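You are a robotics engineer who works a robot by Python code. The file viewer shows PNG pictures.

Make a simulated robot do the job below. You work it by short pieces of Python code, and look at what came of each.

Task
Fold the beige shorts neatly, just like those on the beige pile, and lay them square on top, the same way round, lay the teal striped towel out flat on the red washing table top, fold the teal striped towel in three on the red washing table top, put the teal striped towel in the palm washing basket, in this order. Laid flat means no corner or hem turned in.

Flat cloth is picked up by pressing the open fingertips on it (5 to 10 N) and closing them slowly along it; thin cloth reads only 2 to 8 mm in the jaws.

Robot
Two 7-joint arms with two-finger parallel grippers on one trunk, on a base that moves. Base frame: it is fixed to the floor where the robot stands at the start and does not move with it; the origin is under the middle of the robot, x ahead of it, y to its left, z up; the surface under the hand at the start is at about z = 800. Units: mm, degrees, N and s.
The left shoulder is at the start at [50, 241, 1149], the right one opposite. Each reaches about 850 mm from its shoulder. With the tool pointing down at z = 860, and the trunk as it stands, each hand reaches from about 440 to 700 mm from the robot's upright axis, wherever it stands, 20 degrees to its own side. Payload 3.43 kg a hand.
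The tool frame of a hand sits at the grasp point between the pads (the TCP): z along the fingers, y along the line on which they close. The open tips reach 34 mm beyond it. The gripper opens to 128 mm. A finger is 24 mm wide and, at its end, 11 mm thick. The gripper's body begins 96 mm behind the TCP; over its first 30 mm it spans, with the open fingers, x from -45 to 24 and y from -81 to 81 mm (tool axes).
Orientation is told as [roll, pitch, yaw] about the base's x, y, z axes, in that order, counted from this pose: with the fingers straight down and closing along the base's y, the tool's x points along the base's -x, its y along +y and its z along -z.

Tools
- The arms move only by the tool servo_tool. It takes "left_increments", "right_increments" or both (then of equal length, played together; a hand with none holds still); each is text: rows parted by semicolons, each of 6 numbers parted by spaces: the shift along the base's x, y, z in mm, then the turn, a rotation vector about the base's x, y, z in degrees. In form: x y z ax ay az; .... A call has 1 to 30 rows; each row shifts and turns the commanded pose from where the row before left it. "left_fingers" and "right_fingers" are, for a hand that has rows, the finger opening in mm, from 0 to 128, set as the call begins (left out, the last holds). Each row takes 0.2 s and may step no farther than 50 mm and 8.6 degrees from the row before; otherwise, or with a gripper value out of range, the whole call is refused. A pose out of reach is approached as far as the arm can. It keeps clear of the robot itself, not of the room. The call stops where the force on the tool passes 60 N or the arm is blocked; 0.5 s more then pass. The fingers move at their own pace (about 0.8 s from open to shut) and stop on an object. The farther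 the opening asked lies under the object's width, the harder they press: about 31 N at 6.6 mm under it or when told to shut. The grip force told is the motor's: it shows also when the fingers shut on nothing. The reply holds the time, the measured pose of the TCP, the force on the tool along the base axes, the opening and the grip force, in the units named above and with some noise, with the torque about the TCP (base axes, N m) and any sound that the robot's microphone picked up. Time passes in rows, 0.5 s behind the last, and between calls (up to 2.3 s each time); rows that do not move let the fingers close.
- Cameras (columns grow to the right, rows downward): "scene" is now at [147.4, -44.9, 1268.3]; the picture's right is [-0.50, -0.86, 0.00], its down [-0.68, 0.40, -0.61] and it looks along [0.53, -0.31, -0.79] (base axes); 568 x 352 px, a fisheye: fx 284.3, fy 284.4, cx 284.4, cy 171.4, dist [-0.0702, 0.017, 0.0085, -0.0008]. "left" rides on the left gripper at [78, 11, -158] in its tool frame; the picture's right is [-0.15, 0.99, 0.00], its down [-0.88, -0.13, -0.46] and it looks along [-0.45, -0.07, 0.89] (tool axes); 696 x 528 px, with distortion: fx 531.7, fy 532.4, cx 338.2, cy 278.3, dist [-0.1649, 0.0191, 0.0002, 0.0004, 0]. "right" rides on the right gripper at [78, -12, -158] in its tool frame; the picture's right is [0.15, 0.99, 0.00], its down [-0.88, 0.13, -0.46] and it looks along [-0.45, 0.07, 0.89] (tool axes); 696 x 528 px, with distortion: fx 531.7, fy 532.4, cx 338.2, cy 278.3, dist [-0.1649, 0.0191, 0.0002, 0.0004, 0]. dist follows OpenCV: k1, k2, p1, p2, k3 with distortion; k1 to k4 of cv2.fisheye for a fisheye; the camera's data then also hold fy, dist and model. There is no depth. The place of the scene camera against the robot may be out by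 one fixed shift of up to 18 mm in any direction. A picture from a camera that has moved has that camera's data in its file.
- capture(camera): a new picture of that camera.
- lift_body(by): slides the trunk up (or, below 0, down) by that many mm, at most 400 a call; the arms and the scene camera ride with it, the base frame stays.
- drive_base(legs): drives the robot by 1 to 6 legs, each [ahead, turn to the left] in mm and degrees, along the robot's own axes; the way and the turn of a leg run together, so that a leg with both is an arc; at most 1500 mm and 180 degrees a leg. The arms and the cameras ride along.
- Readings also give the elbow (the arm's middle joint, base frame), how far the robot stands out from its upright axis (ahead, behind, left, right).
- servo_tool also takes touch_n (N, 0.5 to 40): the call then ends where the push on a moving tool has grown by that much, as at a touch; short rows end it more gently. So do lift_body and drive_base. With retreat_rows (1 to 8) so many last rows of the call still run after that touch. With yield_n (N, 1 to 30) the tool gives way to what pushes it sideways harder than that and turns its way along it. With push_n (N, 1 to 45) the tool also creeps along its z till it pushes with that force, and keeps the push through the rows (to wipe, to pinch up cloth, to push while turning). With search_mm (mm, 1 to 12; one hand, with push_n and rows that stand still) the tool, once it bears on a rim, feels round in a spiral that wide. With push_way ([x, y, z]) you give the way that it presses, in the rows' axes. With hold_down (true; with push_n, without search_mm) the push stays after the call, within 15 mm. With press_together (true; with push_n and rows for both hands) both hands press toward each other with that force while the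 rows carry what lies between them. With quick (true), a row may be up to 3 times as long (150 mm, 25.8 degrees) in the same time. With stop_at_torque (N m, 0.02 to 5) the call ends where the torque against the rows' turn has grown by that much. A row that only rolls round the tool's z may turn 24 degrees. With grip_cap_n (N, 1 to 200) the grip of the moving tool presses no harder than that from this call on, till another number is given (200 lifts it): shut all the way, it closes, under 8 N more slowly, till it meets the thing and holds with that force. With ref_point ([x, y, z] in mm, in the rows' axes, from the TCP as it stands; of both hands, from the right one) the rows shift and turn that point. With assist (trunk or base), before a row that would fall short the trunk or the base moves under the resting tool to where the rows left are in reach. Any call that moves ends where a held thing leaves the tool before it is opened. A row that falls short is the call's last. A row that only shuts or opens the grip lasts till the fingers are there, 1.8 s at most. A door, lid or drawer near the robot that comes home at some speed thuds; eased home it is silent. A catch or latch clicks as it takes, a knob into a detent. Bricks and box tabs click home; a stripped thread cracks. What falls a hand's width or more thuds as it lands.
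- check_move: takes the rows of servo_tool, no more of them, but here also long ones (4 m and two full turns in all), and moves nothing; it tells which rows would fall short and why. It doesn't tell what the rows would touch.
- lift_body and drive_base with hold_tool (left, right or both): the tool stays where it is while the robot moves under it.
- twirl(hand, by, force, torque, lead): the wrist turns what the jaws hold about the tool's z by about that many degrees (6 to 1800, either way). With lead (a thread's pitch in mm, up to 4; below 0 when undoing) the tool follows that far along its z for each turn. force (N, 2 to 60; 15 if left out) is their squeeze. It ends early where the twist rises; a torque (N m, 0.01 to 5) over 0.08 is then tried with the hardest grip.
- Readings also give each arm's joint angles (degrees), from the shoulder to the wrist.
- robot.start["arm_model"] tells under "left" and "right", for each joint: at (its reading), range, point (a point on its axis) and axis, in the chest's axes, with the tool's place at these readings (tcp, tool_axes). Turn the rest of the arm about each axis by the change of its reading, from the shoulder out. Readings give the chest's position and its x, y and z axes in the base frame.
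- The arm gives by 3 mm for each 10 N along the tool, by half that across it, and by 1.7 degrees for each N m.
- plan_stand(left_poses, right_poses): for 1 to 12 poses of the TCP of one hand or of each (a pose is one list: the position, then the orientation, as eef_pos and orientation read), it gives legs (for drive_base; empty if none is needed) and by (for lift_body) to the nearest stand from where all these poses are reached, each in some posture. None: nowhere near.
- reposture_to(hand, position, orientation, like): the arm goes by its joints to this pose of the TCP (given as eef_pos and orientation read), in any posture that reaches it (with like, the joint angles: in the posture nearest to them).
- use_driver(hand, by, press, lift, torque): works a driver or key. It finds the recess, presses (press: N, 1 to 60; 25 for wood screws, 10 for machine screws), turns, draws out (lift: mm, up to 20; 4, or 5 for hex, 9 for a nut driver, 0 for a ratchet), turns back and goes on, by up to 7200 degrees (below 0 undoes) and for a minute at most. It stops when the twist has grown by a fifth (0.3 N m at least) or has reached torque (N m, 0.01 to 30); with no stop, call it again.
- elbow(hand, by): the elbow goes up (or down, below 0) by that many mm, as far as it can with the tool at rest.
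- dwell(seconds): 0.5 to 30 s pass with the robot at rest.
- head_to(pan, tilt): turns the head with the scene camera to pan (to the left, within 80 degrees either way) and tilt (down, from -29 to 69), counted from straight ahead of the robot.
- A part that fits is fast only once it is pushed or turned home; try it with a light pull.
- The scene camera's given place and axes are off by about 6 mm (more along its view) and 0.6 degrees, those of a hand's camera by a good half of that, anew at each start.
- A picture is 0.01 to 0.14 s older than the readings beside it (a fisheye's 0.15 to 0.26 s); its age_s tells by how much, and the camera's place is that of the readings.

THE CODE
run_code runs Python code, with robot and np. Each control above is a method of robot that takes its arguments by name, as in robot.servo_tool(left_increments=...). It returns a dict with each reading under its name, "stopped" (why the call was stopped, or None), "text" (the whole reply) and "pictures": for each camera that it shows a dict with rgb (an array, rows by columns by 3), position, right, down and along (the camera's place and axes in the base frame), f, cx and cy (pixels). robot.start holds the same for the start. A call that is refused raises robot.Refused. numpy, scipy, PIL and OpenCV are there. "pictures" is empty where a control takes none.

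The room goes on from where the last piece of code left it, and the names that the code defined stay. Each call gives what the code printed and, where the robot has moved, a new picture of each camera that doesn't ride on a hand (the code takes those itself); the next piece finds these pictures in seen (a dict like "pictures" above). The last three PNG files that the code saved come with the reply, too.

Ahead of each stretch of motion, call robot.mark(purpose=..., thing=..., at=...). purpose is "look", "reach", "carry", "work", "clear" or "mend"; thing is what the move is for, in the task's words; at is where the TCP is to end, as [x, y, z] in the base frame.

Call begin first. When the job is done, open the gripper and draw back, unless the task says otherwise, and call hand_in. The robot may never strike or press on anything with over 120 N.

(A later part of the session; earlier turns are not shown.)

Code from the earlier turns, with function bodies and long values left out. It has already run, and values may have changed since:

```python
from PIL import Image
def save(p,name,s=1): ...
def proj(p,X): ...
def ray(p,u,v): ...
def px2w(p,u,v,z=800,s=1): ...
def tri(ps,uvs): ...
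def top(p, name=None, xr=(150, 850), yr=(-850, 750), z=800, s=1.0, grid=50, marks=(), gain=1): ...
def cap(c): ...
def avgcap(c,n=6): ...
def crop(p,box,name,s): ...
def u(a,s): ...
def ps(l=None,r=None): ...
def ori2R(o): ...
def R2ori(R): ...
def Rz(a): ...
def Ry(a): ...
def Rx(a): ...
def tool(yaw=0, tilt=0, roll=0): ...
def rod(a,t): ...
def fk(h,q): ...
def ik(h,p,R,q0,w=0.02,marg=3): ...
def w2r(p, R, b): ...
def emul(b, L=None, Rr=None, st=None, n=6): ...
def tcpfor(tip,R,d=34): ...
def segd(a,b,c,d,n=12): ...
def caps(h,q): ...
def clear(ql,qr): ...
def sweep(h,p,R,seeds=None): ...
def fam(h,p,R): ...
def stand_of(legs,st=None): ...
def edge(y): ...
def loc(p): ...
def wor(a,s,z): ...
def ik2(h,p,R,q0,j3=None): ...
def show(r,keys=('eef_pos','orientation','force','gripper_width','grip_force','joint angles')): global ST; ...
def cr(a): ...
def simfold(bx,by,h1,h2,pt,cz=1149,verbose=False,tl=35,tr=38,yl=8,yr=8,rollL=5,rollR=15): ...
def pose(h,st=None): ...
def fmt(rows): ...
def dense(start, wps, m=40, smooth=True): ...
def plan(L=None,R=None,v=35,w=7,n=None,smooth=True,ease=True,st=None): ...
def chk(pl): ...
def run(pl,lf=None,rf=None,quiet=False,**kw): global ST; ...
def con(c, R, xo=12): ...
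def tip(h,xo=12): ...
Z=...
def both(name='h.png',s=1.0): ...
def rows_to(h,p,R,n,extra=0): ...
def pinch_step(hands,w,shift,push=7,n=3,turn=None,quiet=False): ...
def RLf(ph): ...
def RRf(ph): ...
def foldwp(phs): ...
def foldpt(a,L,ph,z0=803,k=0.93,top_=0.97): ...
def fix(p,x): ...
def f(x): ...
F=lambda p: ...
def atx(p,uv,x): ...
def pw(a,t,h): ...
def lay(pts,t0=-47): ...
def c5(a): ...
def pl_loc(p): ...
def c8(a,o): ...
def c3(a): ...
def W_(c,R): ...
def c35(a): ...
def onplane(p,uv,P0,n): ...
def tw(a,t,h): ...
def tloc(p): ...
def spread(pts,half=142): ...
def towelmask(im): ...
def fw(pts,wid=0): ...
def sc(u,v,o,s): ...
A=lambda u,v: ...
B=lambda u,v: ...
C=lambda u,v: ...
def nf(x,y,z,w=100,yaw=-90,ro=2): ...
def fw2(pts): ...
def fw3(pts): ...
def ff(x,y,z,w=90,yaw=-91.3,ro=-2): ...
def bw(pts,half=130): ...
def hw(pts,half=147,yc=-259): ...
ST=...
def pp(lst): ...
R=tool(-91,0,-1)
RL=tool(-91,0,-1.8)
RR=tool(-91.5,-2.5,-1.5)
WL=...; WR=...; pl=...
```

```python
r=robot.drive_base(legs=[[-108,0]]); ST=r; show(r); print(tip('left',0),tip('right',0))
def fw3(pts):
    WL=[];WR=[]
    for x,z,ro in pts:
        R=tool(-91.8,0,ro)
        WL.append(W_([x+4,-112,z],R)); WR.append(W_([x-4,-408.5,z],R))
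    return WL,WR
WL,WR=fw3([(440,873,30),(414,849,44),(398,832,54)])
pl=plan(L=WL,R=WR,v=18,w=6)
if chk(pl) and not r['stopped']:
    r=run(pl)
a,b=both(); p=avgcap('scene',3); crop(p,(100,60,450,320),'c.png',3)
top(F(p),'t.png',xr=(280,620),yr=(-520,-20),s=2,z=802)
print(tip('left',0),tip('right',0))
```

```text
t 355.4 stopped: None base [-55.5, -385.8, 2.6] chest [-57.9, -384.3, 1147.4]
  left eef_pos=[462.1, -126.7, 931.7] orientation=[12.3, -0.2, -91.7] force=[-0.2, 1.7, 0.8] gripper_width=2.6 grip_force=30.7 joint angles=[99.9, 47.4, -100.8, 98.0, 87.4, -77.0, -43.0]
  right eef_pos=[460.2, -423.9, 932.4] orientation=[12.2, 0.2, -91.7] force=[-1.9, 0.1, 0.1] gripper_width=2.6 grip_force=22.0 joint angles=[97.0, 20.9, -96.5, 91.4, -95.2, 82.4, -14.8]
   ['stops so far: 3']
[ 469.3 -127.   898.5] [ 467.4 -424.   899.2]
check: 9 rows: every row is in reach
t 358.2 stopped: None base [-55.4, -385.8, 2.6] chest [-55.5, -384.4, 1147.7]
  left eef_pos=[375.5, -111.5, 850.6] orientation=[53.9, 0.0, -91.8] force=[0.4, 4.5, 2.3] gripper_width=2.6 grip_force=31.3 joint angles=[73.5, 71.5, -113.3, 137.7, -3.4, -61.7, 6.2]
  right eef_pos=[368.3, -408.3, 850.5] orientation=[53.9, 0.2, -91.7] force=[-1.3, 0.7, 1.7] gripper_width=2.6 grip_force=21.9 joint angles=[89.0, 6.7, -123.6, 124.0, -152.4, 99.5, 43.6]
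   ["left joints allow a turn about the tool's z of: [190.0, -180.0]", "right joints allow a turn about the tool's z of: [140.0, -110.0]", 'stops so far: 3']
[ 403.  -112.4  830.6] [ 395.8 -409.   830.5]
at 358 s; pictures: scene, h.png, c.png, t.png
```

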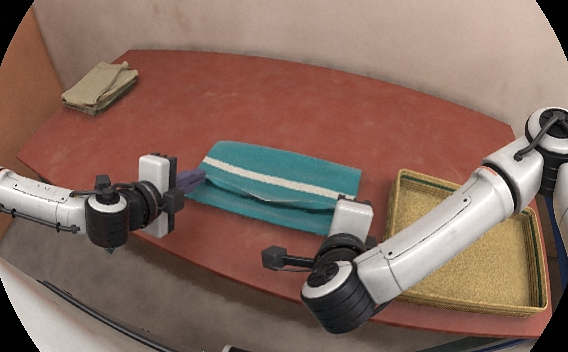

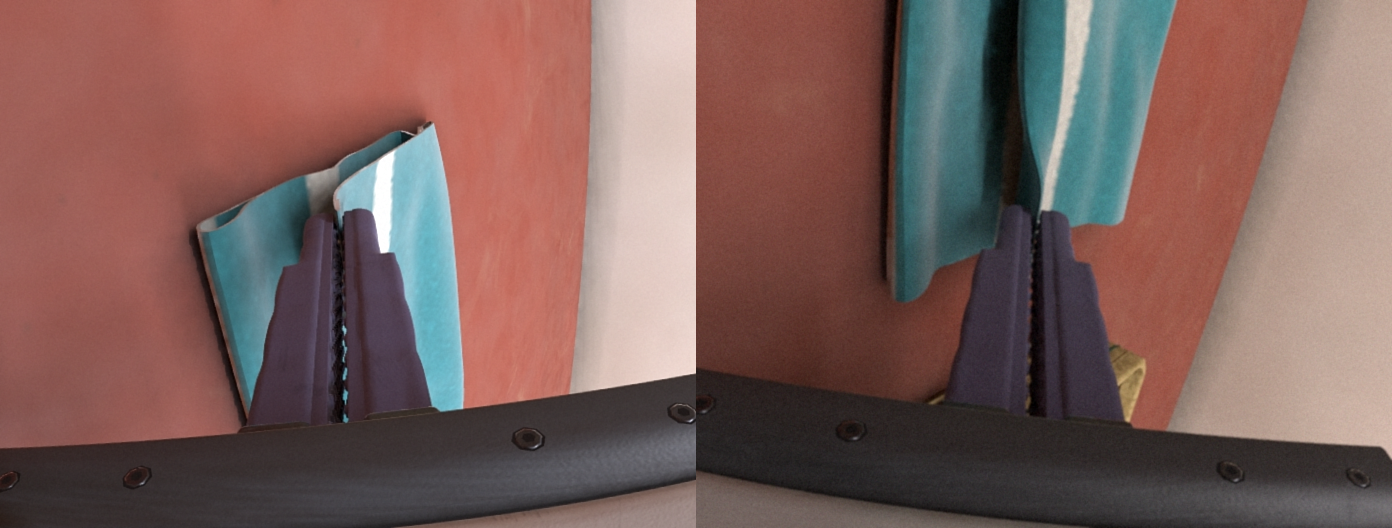

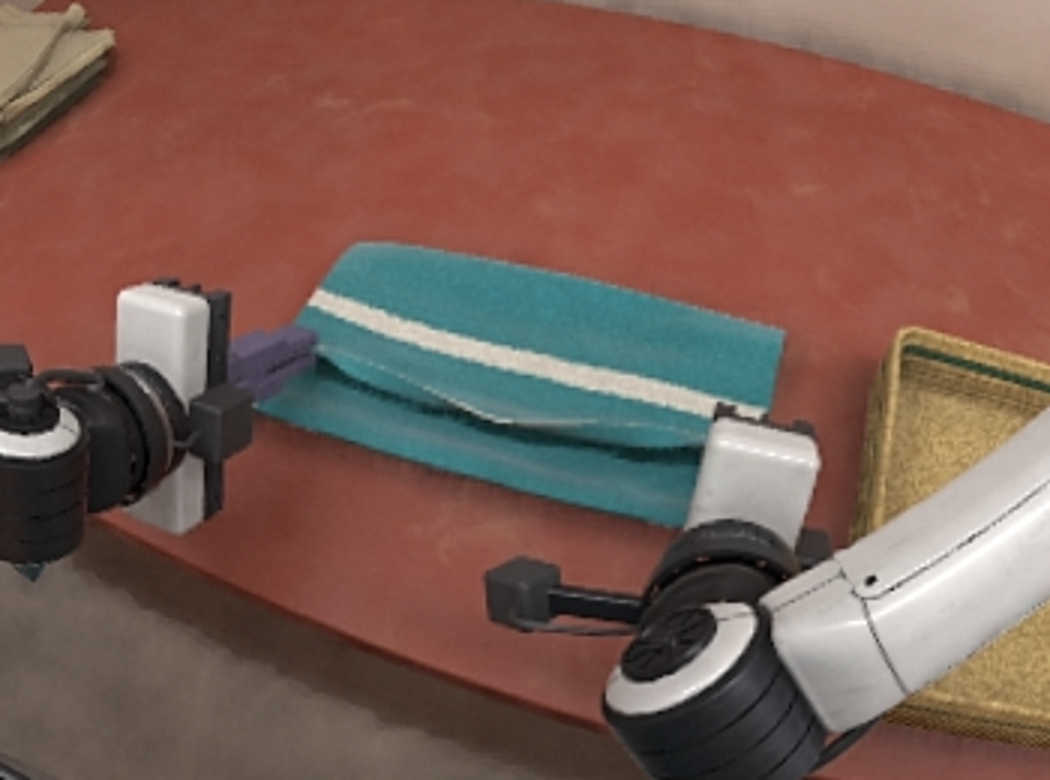

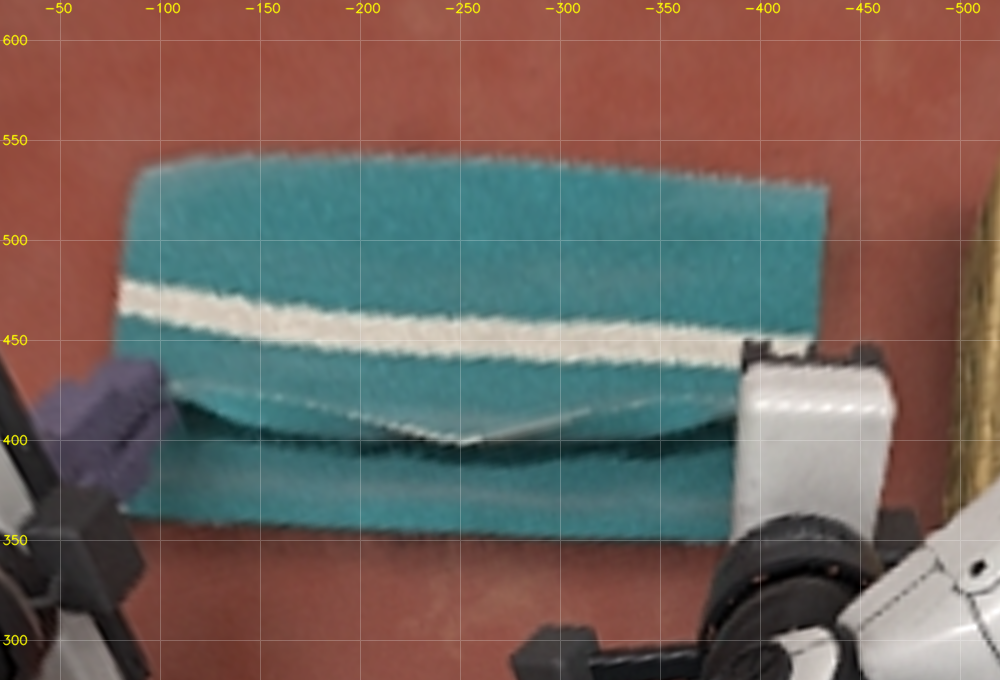

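```python
robot.mark(purpose='clear',thing='teal striped towel',at=[335,-260,895])
WL,WR=fw3([(380,833,49),(362,837,41),(350,862,20)])
pl=plan(L=WL,R=WR,v=11,w=4.5)
pl={h:np.vstack([Z(3),v]) for h,v in pl.items()}
if chk(pl):
    r=run(pl,lf=13,rf=13)
a=avgcap('left',3); b=avgcap('right',3); both(); p=avgcap('scene',4); crop(p,(100,60,450,320),'c.png',3)
top(a,'c1.png',xr=(320,560),yr=(-220,-60),s=3.4,grid=20,z=808); top(b,'d1.png',xr=(320,560),yr=(-460,-300),s=3.4,grid=20,z=808,gain=1.3)
Image.fromarray(np.hstack([np.array(Image.open('c1.png')),np.array(Image.open('d1.png'))])).save('e.png')
for n in ('h.png','c.png','e.png'): Image.open(n).copy().save(n)
print(tip('left',0),tip('right',0))
```

```text
check: 13 rows: every row is in reach
t 366.2 stopped: None base [-55.4, -385.8, 2.6] chest [-55.5, -384.2, 1147.6]
  left eef_pos=[342.2, -111.2, 894.1] orientation=[20.1, -0.1, -92.1] force=[0.3, 2.5, 1.1] gripper_width=13.5 grip_force=0.0 joint angles=[96.5, 68.5, -104.4, 132.9, 67.9, -72.6, -26.1]
  right eef_pos=[334.5, -407.5, 894.7] orientation=[20.0, -0.2, -91.6] force=[-1.3, -0.7, -0.3] gripper_width=13.5 grip_force=0.0 joint angles=[94.5, 19.6, -100.3, 121.5, -110.2, 86.3, 17.8]
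   ["left joints allow a turn about the tool's z of: [150.0, -200.0]", "right joints allow a turn about the tool's z of: [170.0, -190.0]", 'stops so far: 3']
[ 353.9 -111.7  862.2] [ 346.1 -407.9  862.8]
at 366 s; pictures: scene, h.png, c.png, e.png
```

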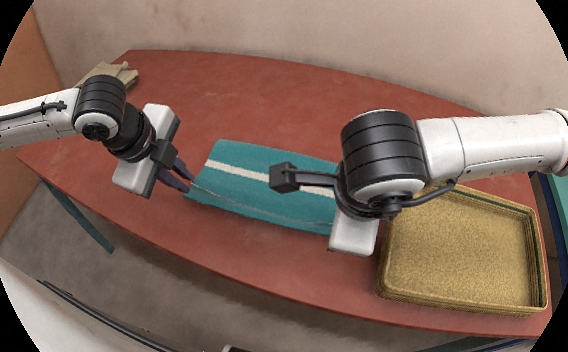

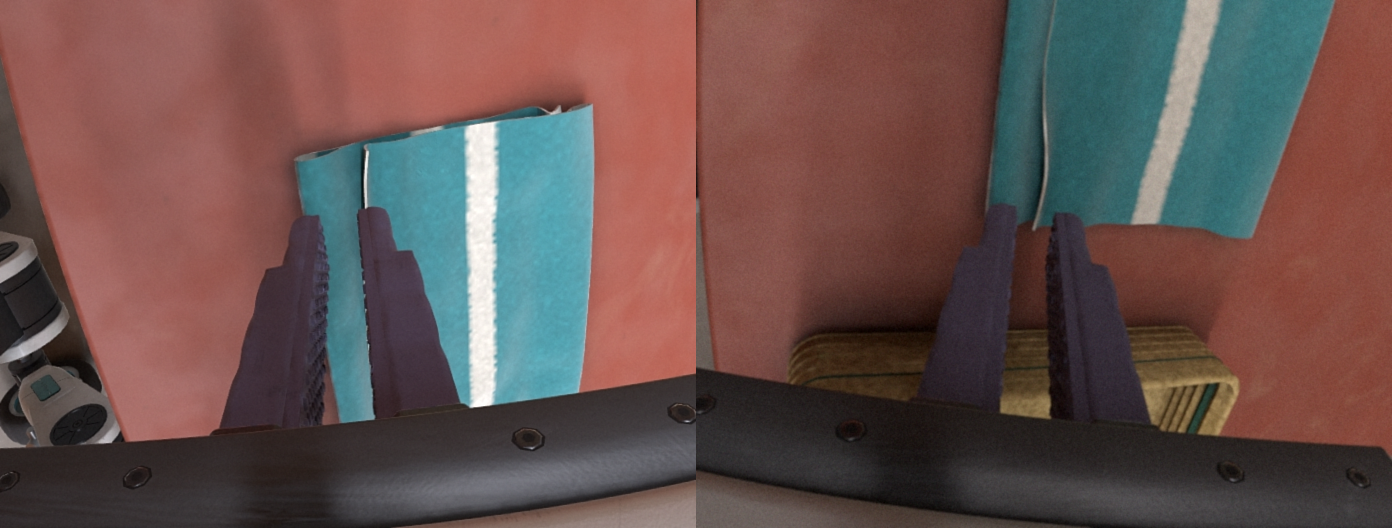

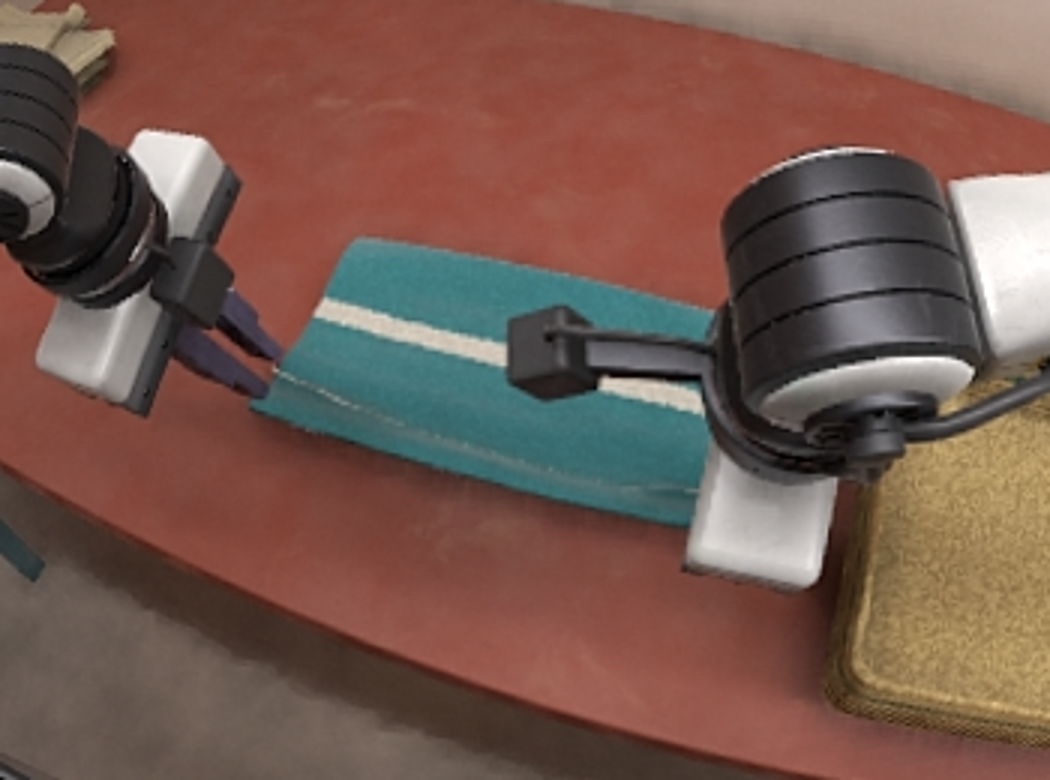

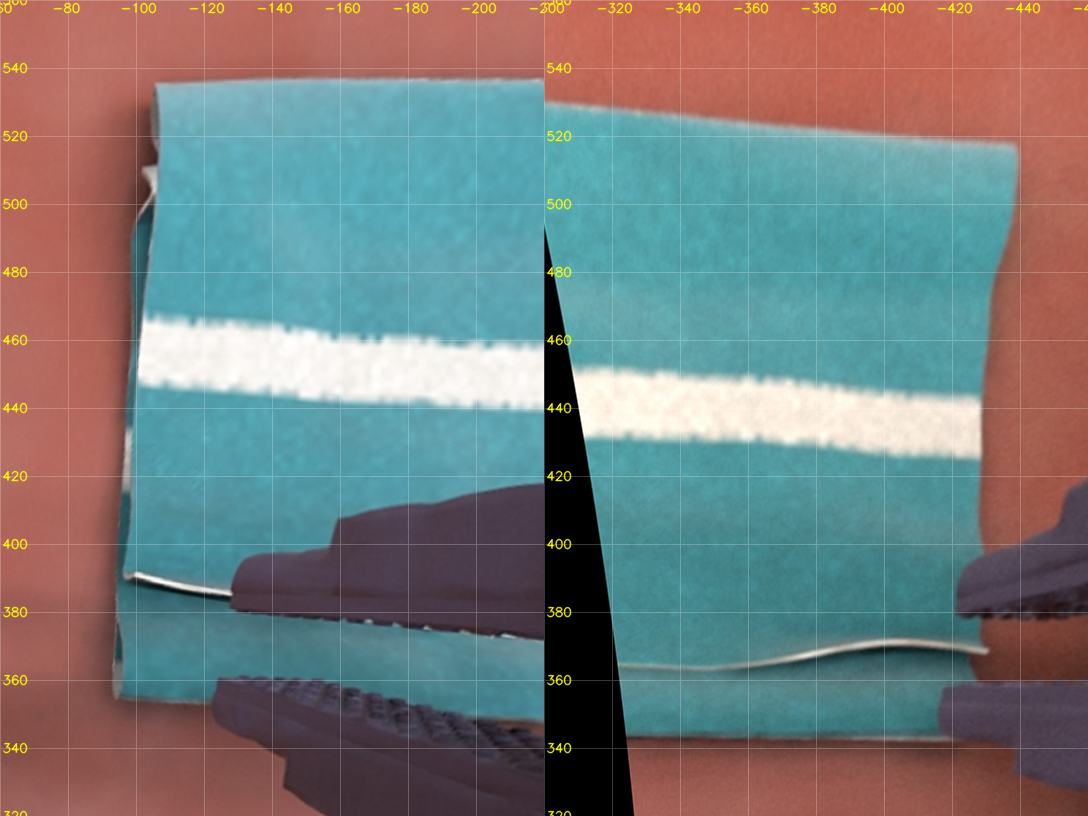

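```python
R=tool(-93,0,0)
pl=plan(L=[W_([395,-126,862],tool(-92.5,0,6)),W_([418,-135,845],R)],R=[W_([385,-400,862],tool(-92.5,0,6)),W_([404,-393,845],R)],v=16,w=5)
robot.mark(purpose='reach',thing='teal striped towel',at=[411,-264,837])
if chk(pl):
    r=run(pl,lf=88,rf=88)
    r=robot.dwell(seconds=1.0); ST=r
    a,b=both(); p=avgcap('scene',4); crop(p,(130,100,420,290),'c.png',4)
    top(a,'c1.png',xr=(320,560),yr=(-220,-60),s=3.4,grid=20,z=808,marks=[(374,-135),(462,-137)]); top(b,'d1.png',xr=(320,560),yr=(-460,-300),s=3.4,grid=20,z=808,gain=1.3,marks=[(360,-391),(448,-395)])
    Image.fromarray(np.hstack([np.array(Image.open('c1.png')),np.array(Image.open('d1.png'))])).save('e.png')
    for n in ('h.png','c.png','e.png'): Image.open(n).copy().save(n)
```

```text
check: 7 rows: every row is in reach
t 368.0 stopped: None base [-55.4, -385.8, 2.6] chest [-55.5, -384.3, 1147.7]
  left eef_pos=[418.9, -135.0, 878.7] orientation=[-0.3, 0.1, -92.6] force=[-0.7, 0.7, -0.4] gripper_width=88.4 grip_force=0.0 joint angles=[93.9, 45.0, -101.3, 96.3, 92.0, -81.5, -44.1]
  right eef_pos=[403.6, -393.7, 877.9] orientation=[-0.2, 0.0, -93.0] force=[-0.4, 0.2, 0.0] gripper_width=88.1 grip_force=0.0 joint angles=[89.3, 16.2, -95.2, 89.2, -90.3, 84.7, -11.5]
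   ["left joints allow a turn about the tool's z of: [120.0, -210.0]", "right joints allow a turn about the tool's z of: [180.0, -160.0]", 'stops so far: 3']
at 369 s; pictures: scene, h.png, c.png, e.png
```

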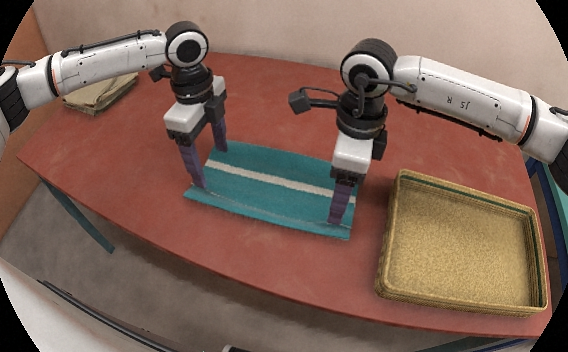

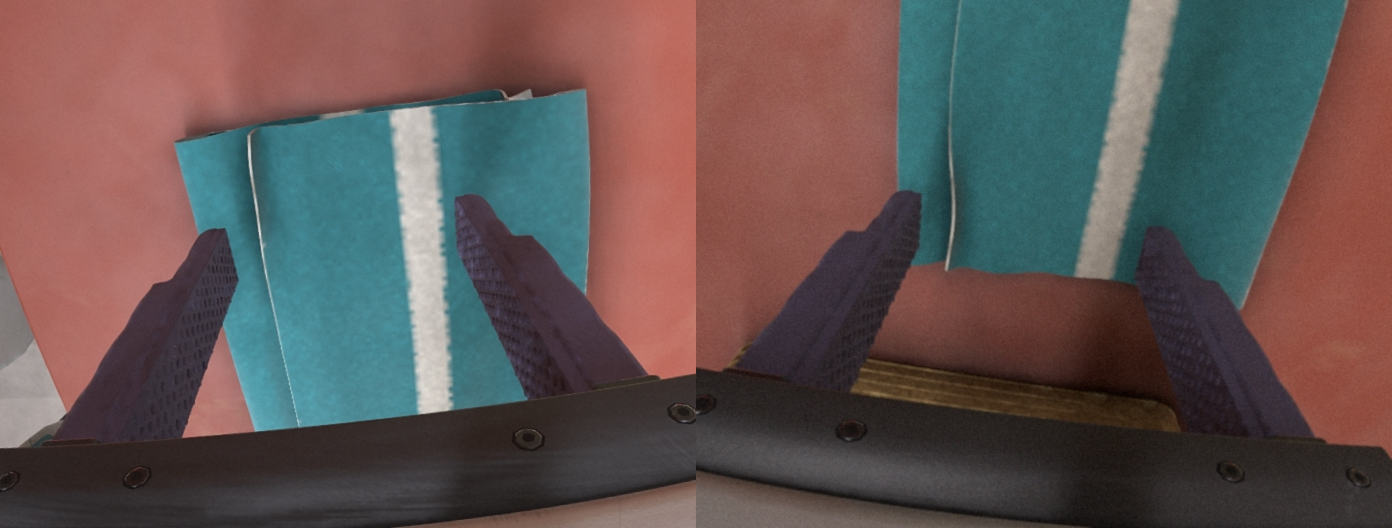

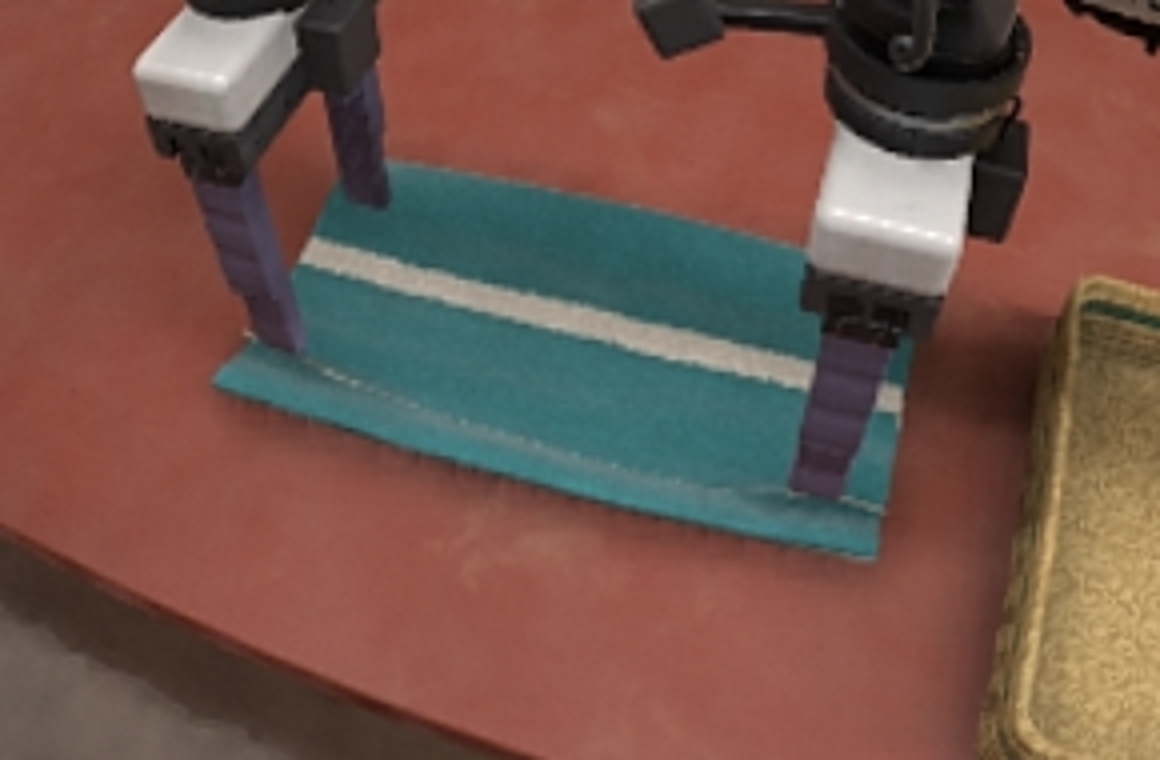

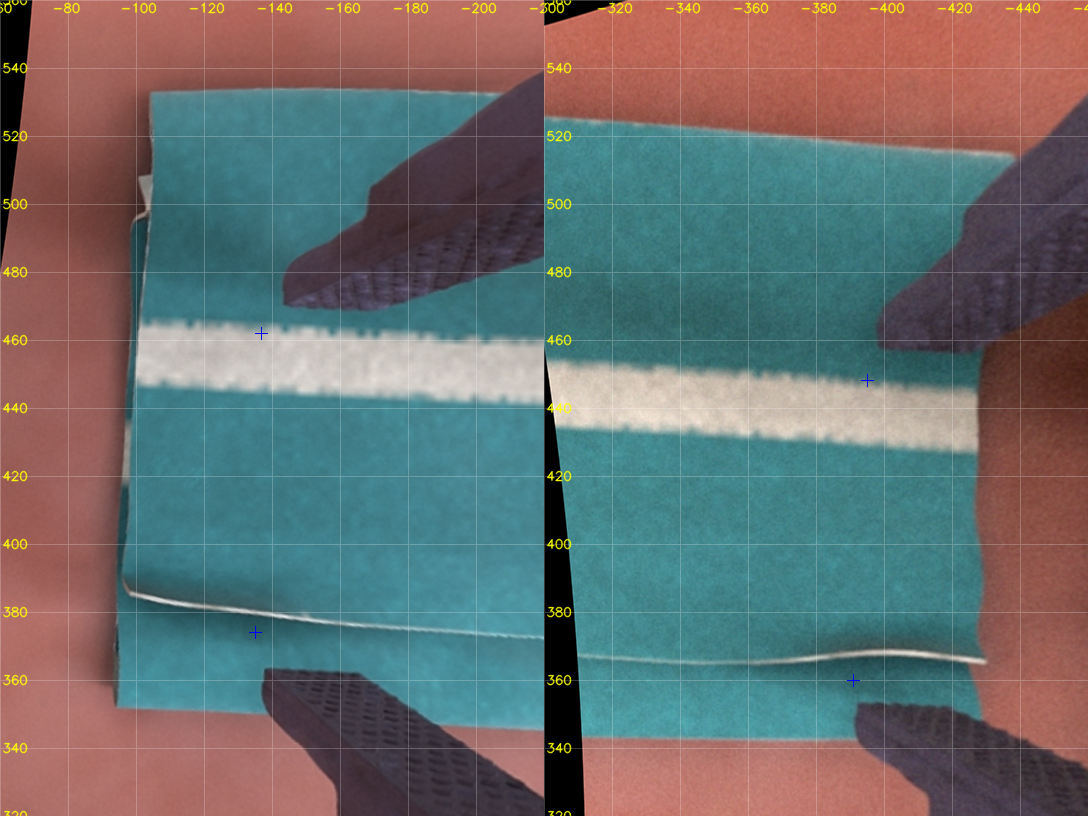

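```python
R=tool(-93,0,0)
pl=plan(L=[W_([444,-137,830],R),W_([442,-137,816],R),W_([432,-137,809],R)],R=[W_([430,-393,830],R),W_([428,-393,816],R),W_([418,-392,809],R)],v=10,w=5)
if chk(pl):
    r=run(pl,quiet=True)
    r=run({'left':Z(6),'right':Z(6)},push_n=8,push_way=[0,0,-1]); print(tip('left',0),tip('right',0)); q=[both()]
    for w_ in (68,48,30):
        r=pinch_step(['left','right'],w_,0,push=8,n=2,quiet=True)
    q.append(both())
    r=pinch_step(['left','right'],0,0,push=8,n=4); q.append(both())
    tL2=tip('left',0); tR2=tip('right',0); print(tL2,tR2)
    Image.fromarray(np.vstack([np.hstack([x['rgb'][40:420] for x in y]) for y in q])).save('q.png')
    p=avgcap('scene',3); crop(p,(130,100,420,290),'c.png',4)
```

```text
check: 7 rows: every row is in reach
t 372.5 stopped: None base [-55.4, -385.8, 2.6] chest [-56.6, -384.6, 1147.1]
  left eef_pos=[432.9, -137.9, 837.0] orientation=[0.1, 0.1, -93.1] force=[-1.4, 1.2, 8.3] gripper_width=87.4 grip_force=0.0 joint angles=[90.2, 41.9, -103.8, 91.2, 89.8, -76.4, -46.2]
  right eef_pos=[418.0, -392.1, 836.8] orientation=[0.0, -0.1, -93.0] force=[-1.1, -2.2, 7.4] gripper_width=88.4 grip_force=0.4 joint angles=[85.4, 14.3, -97.4, 83.8, -93.5, 81.1, -14.5]
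   ["left joints allow a turn about the tool's z of: [120.0, -210.0]", "right joints allow a turn about the tool's z of: [190.0, -150.0]", 'stops so far: 3']
[ 433.  -137.8  803. ] [ 418.  -392.2  802.8]
t 378.5 stopped: None base [-55.4, -385.9, 2.6] chest [-56.9, -384.7, 1147.2]
  left eef_pos=[431.7, -138.1, 837.5] orientation=[0.2, -0.1, -93.4] force=[-1.3, 1.8, 8.0] gripper_width=11.7 grip_force=31.0 joint angles=[89.9, 42.2, -103.4, 91.6, 89.6, -76.4, -46.4]
  right eef_pos=[417.1, -390.9, 836.8] orientation=[-0.1, 0.1, -92.8] force=[-3.1, 0.4, 8.3] gripper_width=4.9 grip_force=31.0 joint angles=[85.3, 14.2, -97.3, 83.8, -93.4, 81.1, -14.7]
   ["left joints allow a turn about the tool's z of: [120.0, -210.0]", "right joints allow a turn about the tool's z of: [190.0, -150.0]", 'stops so far: 3']
[ 431.8 -138.2  803.5] [ 417.  -390.8  802.8]
at 379 s; pictures: scene, h.png, q.png, c.png
```

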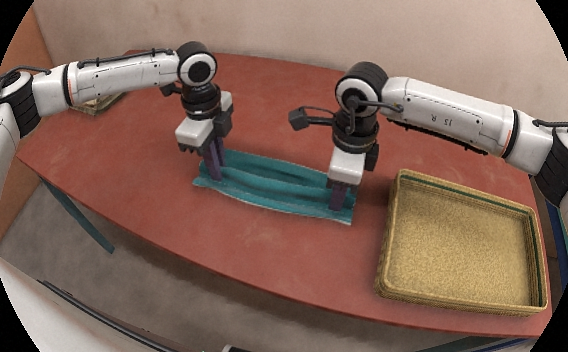

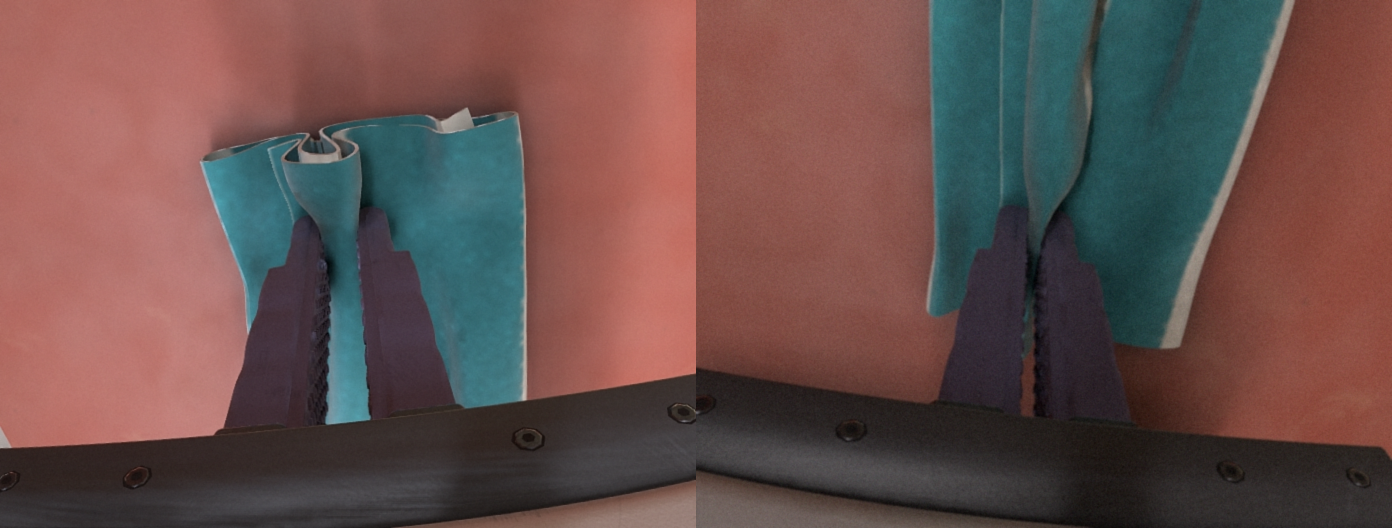

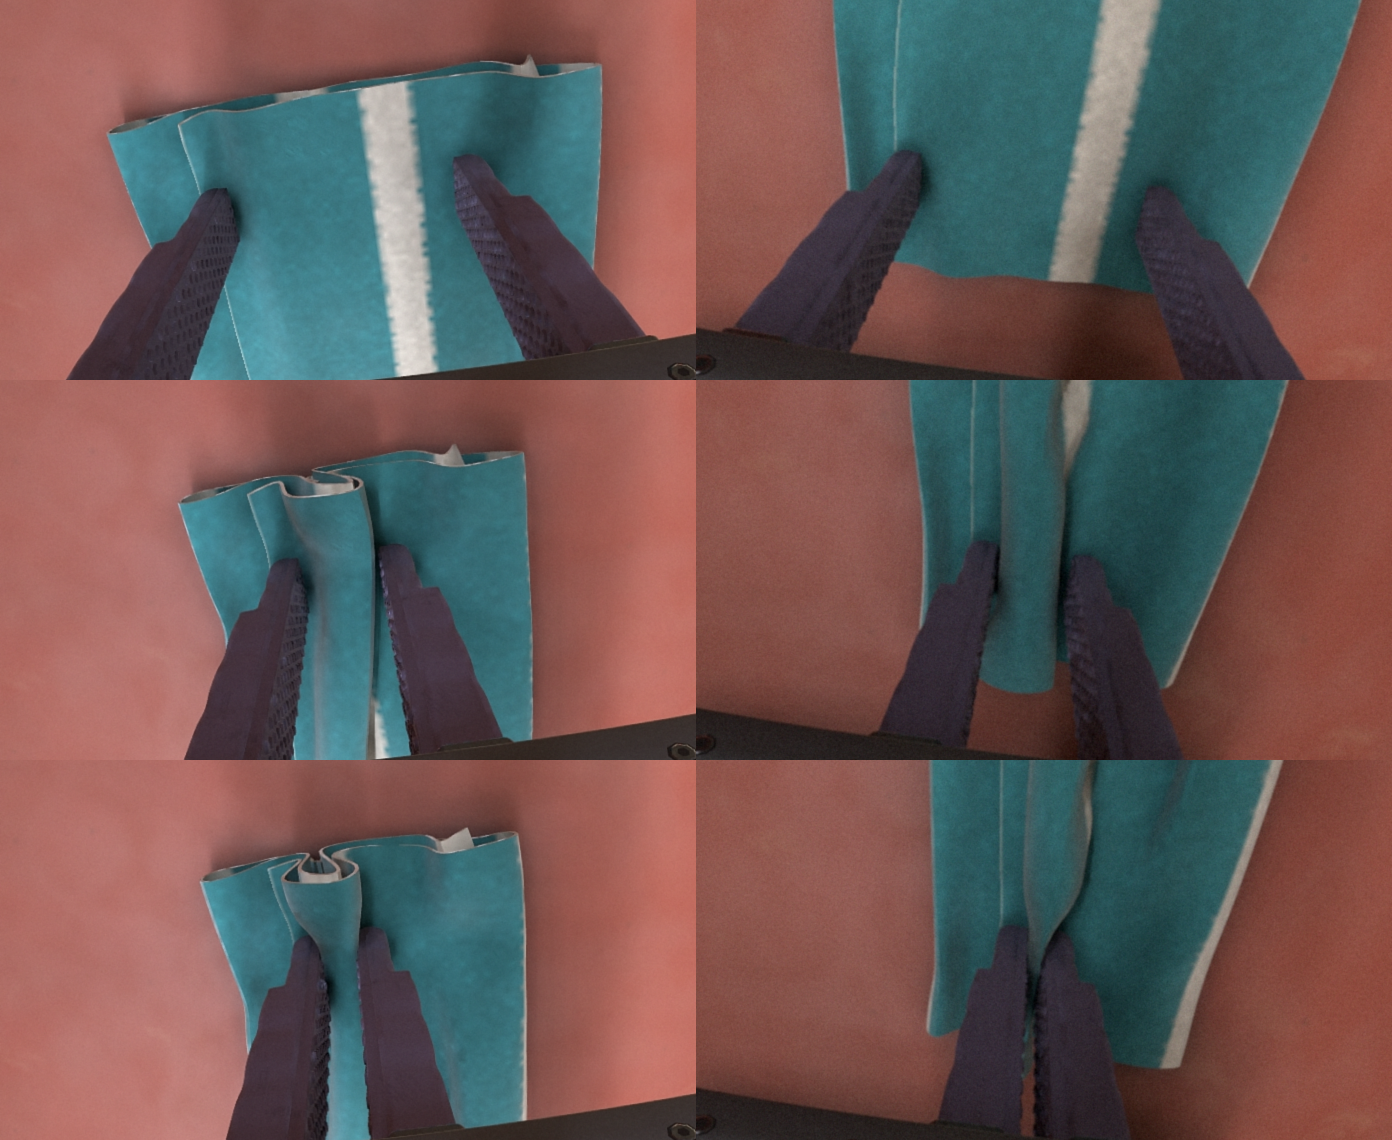

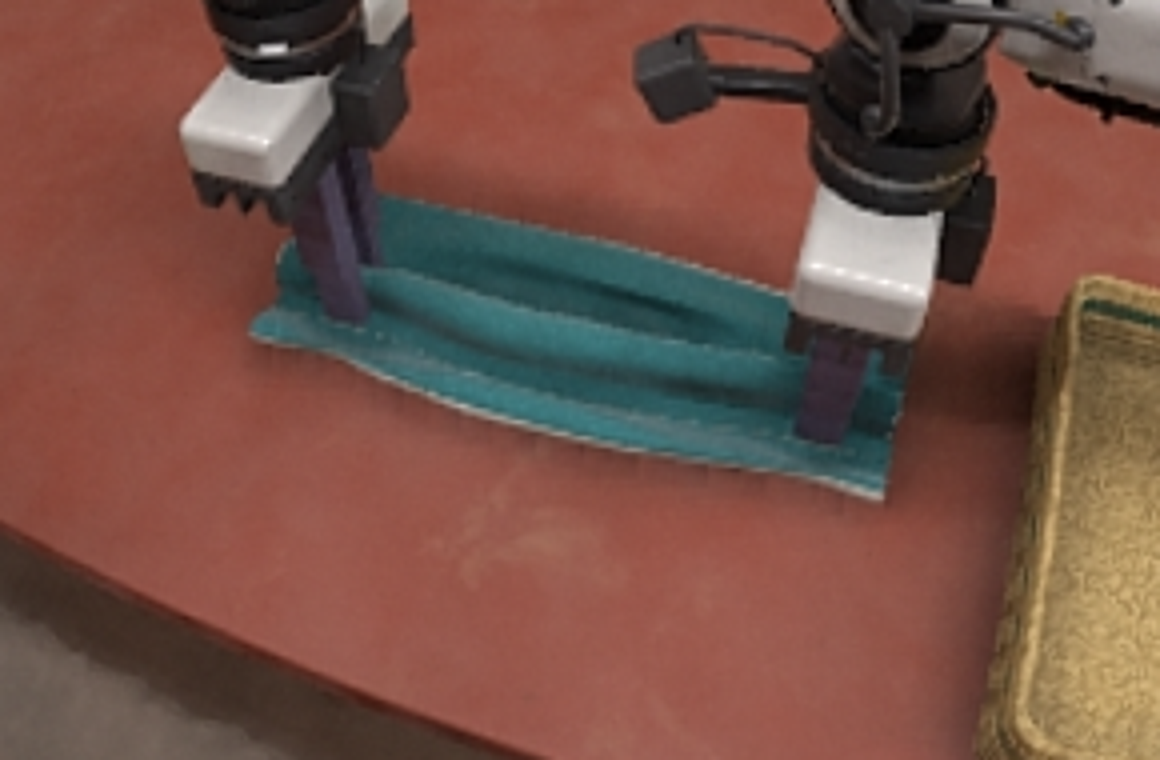

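```python
R=tool(-93,0,0)
robot.mark(purpose='carry',thing='teal striped towel',at=[354,-692,846])
pts=[(0,15),(4,42)]
pl=plan(L=[W_(tL2+[d,0,h],R) for d,h in pts],R=[W_(tR2+[d,0,h],R) for d,h in pts],v=9,w=5)
r=run(pl)
a=avgcap('left',3); b=avgcap('right',3); both(); p=avgcap('scene',5); crop(p,(160,120,400,260),'c.png',5); crop(a,(190,70,560,300),'a.png',3.2)
```

```text
t 380.2 stopped: None base [-55.4, -385.8, 2.6] chest [-55.5, -384.3, 1147.1]
  left eef_pos=[436.4, -137.5, 875.3] orientation=[-0.4, 0.2, -92.9] force=[0.2, 0.4, -0.8] gripper_width=10.9 grip_force=28.9 joint angles=[93.2, 42.2, -100.9, 91.3, 92.3, -81.6, -46.6]
  right eef_pos=[422.0, -391.8, 873.7] orientation=[0.0, -0.4, -93.3] force=[-0.3, 0.3, -1.4] gripper_width=4.9 grip_force=31.2 joint angles=[88.8, 14.4, -95.1, 84.2, -90.7, 84.8, -14.5]
   ["left joints allow a turn about the tool's z of: [120.0, -220.0]", "right joints allow a turn about the tool's z of: [180.0, -150.0]", 'stops so far: 3']
at 381 s; pictures: scene, h.png, c.png, a.png
```

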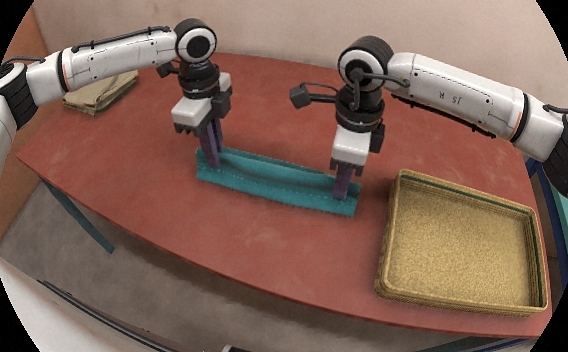

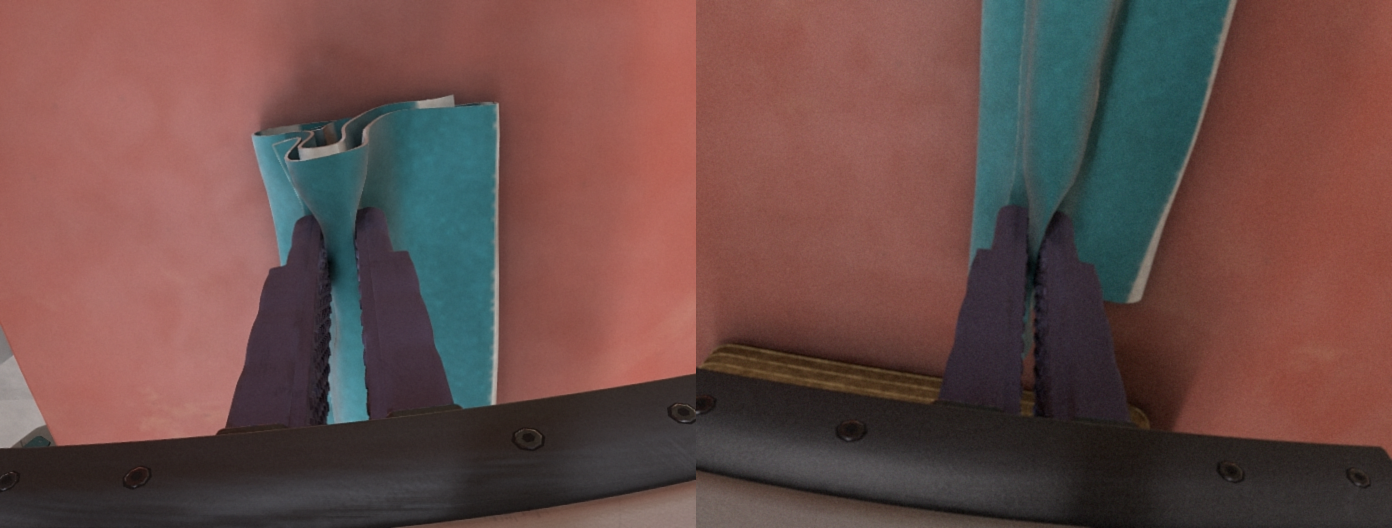

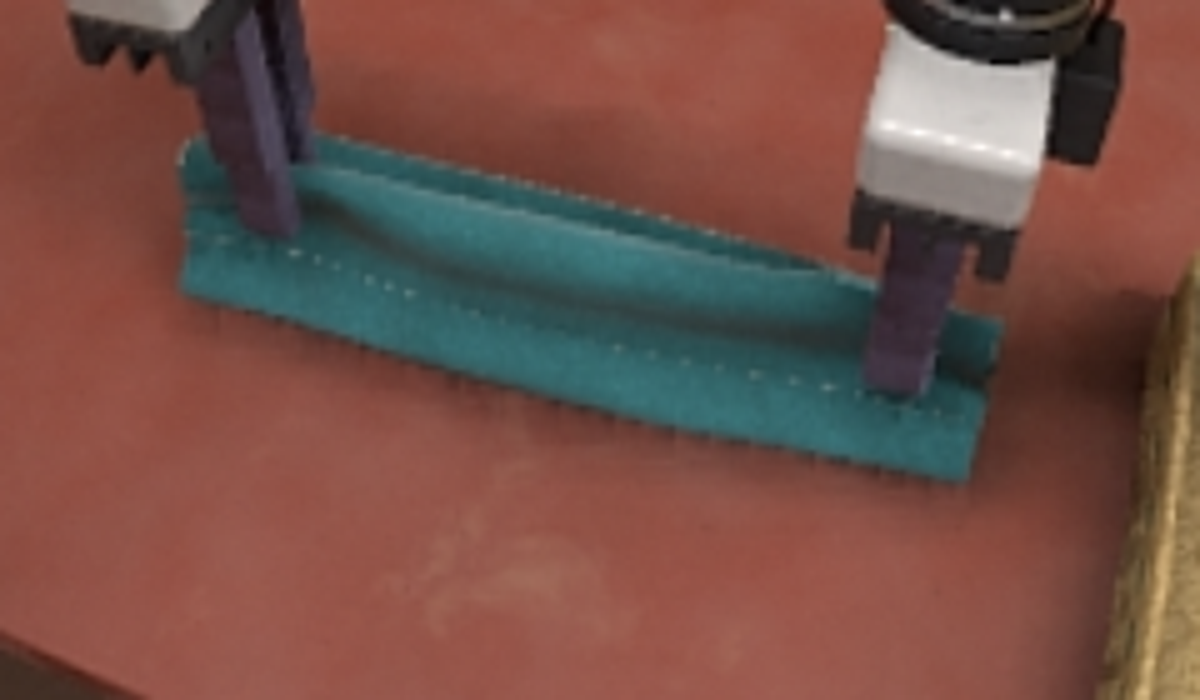

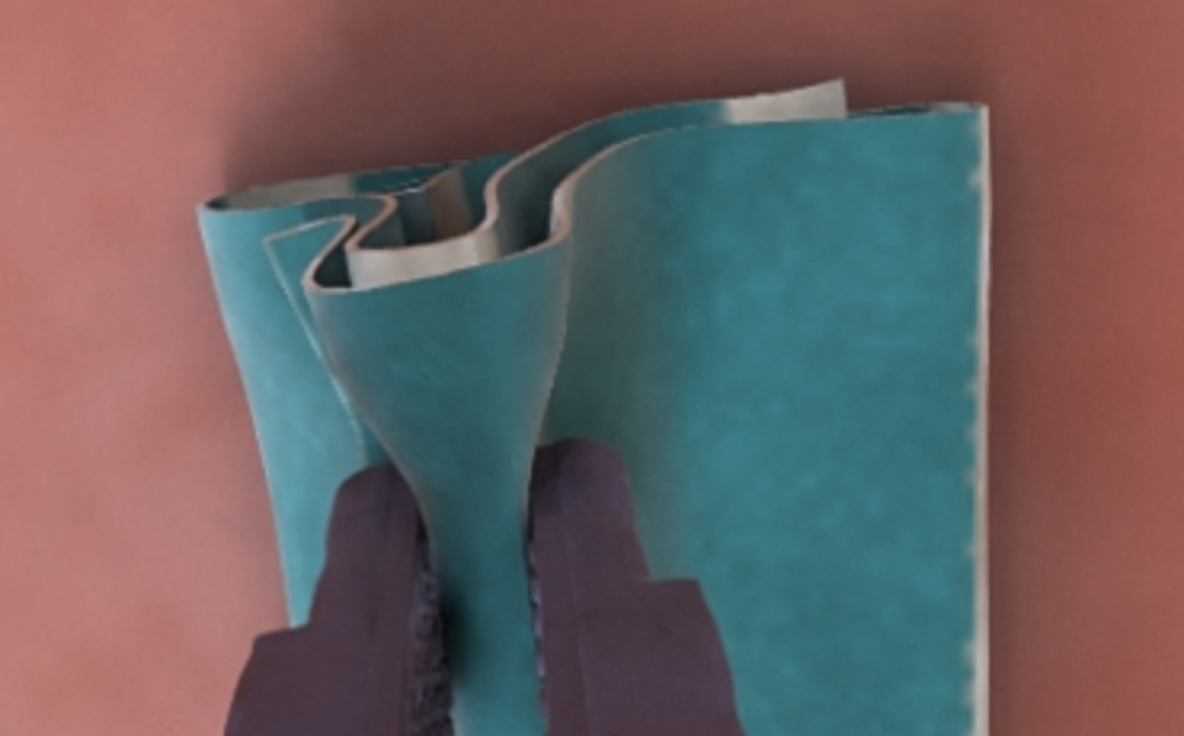

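```python
R=tool(-93,0,0)
robot.mark(purpose='mend',thing='teal striped towel',at=[432,-138,842])
pl=plan(L=[W_(tL2+[1,0,3],R)],R=[W_(tR2+[1,0,5],R)],v=10,w=5)
r=run(pl); a0=cap('left')
r=run({'left':Z(1)},lf=18,quiet=True); a1=cap('left'); print(ST['left_gripper_width'])
r=run({'left':Z(4)},lf=0); a2=cap('left')
Image.fromarray(np.hstack([x['rgb'][70:330,170:560] for x in (a0,a1,a2)])).resize((1640,364)).save('q.png'); crop(a2,(190,70,560,300),'a.png',3.2)
```

```text
t 382.1 stopped: None base [-55.4, -385.8, 2.6] chest [-56.0, -384.2, 1147.3]
  left eef_pos=[432.0, -138.5, 841.1] orientation=[0.2, -0.1, -92.9] force=[1.4, 1.8, 1.3] gripper_width=10.9 grip_force=28.5 joint angles=[89.4, 42.5, -101.9, 92.0, 89.0, -77.6, -45.7]
  right eef_pos=[418.5, -389.7, 846.1] orientation=[0.6, 0.4, -93.2] force=[-0.3, 0.6, 9.9] gripper_width=4.9 grip_force=31.1 joint angles=[86.1, 14.6, -96.6, 84.9, -93.6, 81.6, -13.6]
   ["left joints allow a turn about the tool's z of: [120.0, -210.0]", "right joints allow a turn about the tool's z of: [190.0, -150.0]", 'stops so far: 3']
17.9
t 384.6 stopped: None base [-55.4, -385.8, 2.6] chest [-55.7, -384.3, 1147.2]
  left eef_pos=[432.2, -138.1, 841.2] orientation=[0.3, -0.2, -92.9] force=[-0.7, 1.9, 1.0] gripper_width=10.9 grip_force=28.0 joint angles=[89.4, 42.7, -101.8, 92.2, 89.0, -77.5, -45.7]
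  right eef_pos=[417.9, -390.4, 843.2] orientation=[0.3, 0.3, -93.2] force=[-0.3, 1.3, 3.6] gripper_width=4.9 grip_force=30.8 joint angles=[85.8, 14.6, -96.7, 84.7, -93.5, 81.5, -13.9]
   ["left joints allow a turn about the tool's z of: [120.0, -210.0]", 'stops so far: 3']
at 385 s; pictures: scene, q.png, a.png
```

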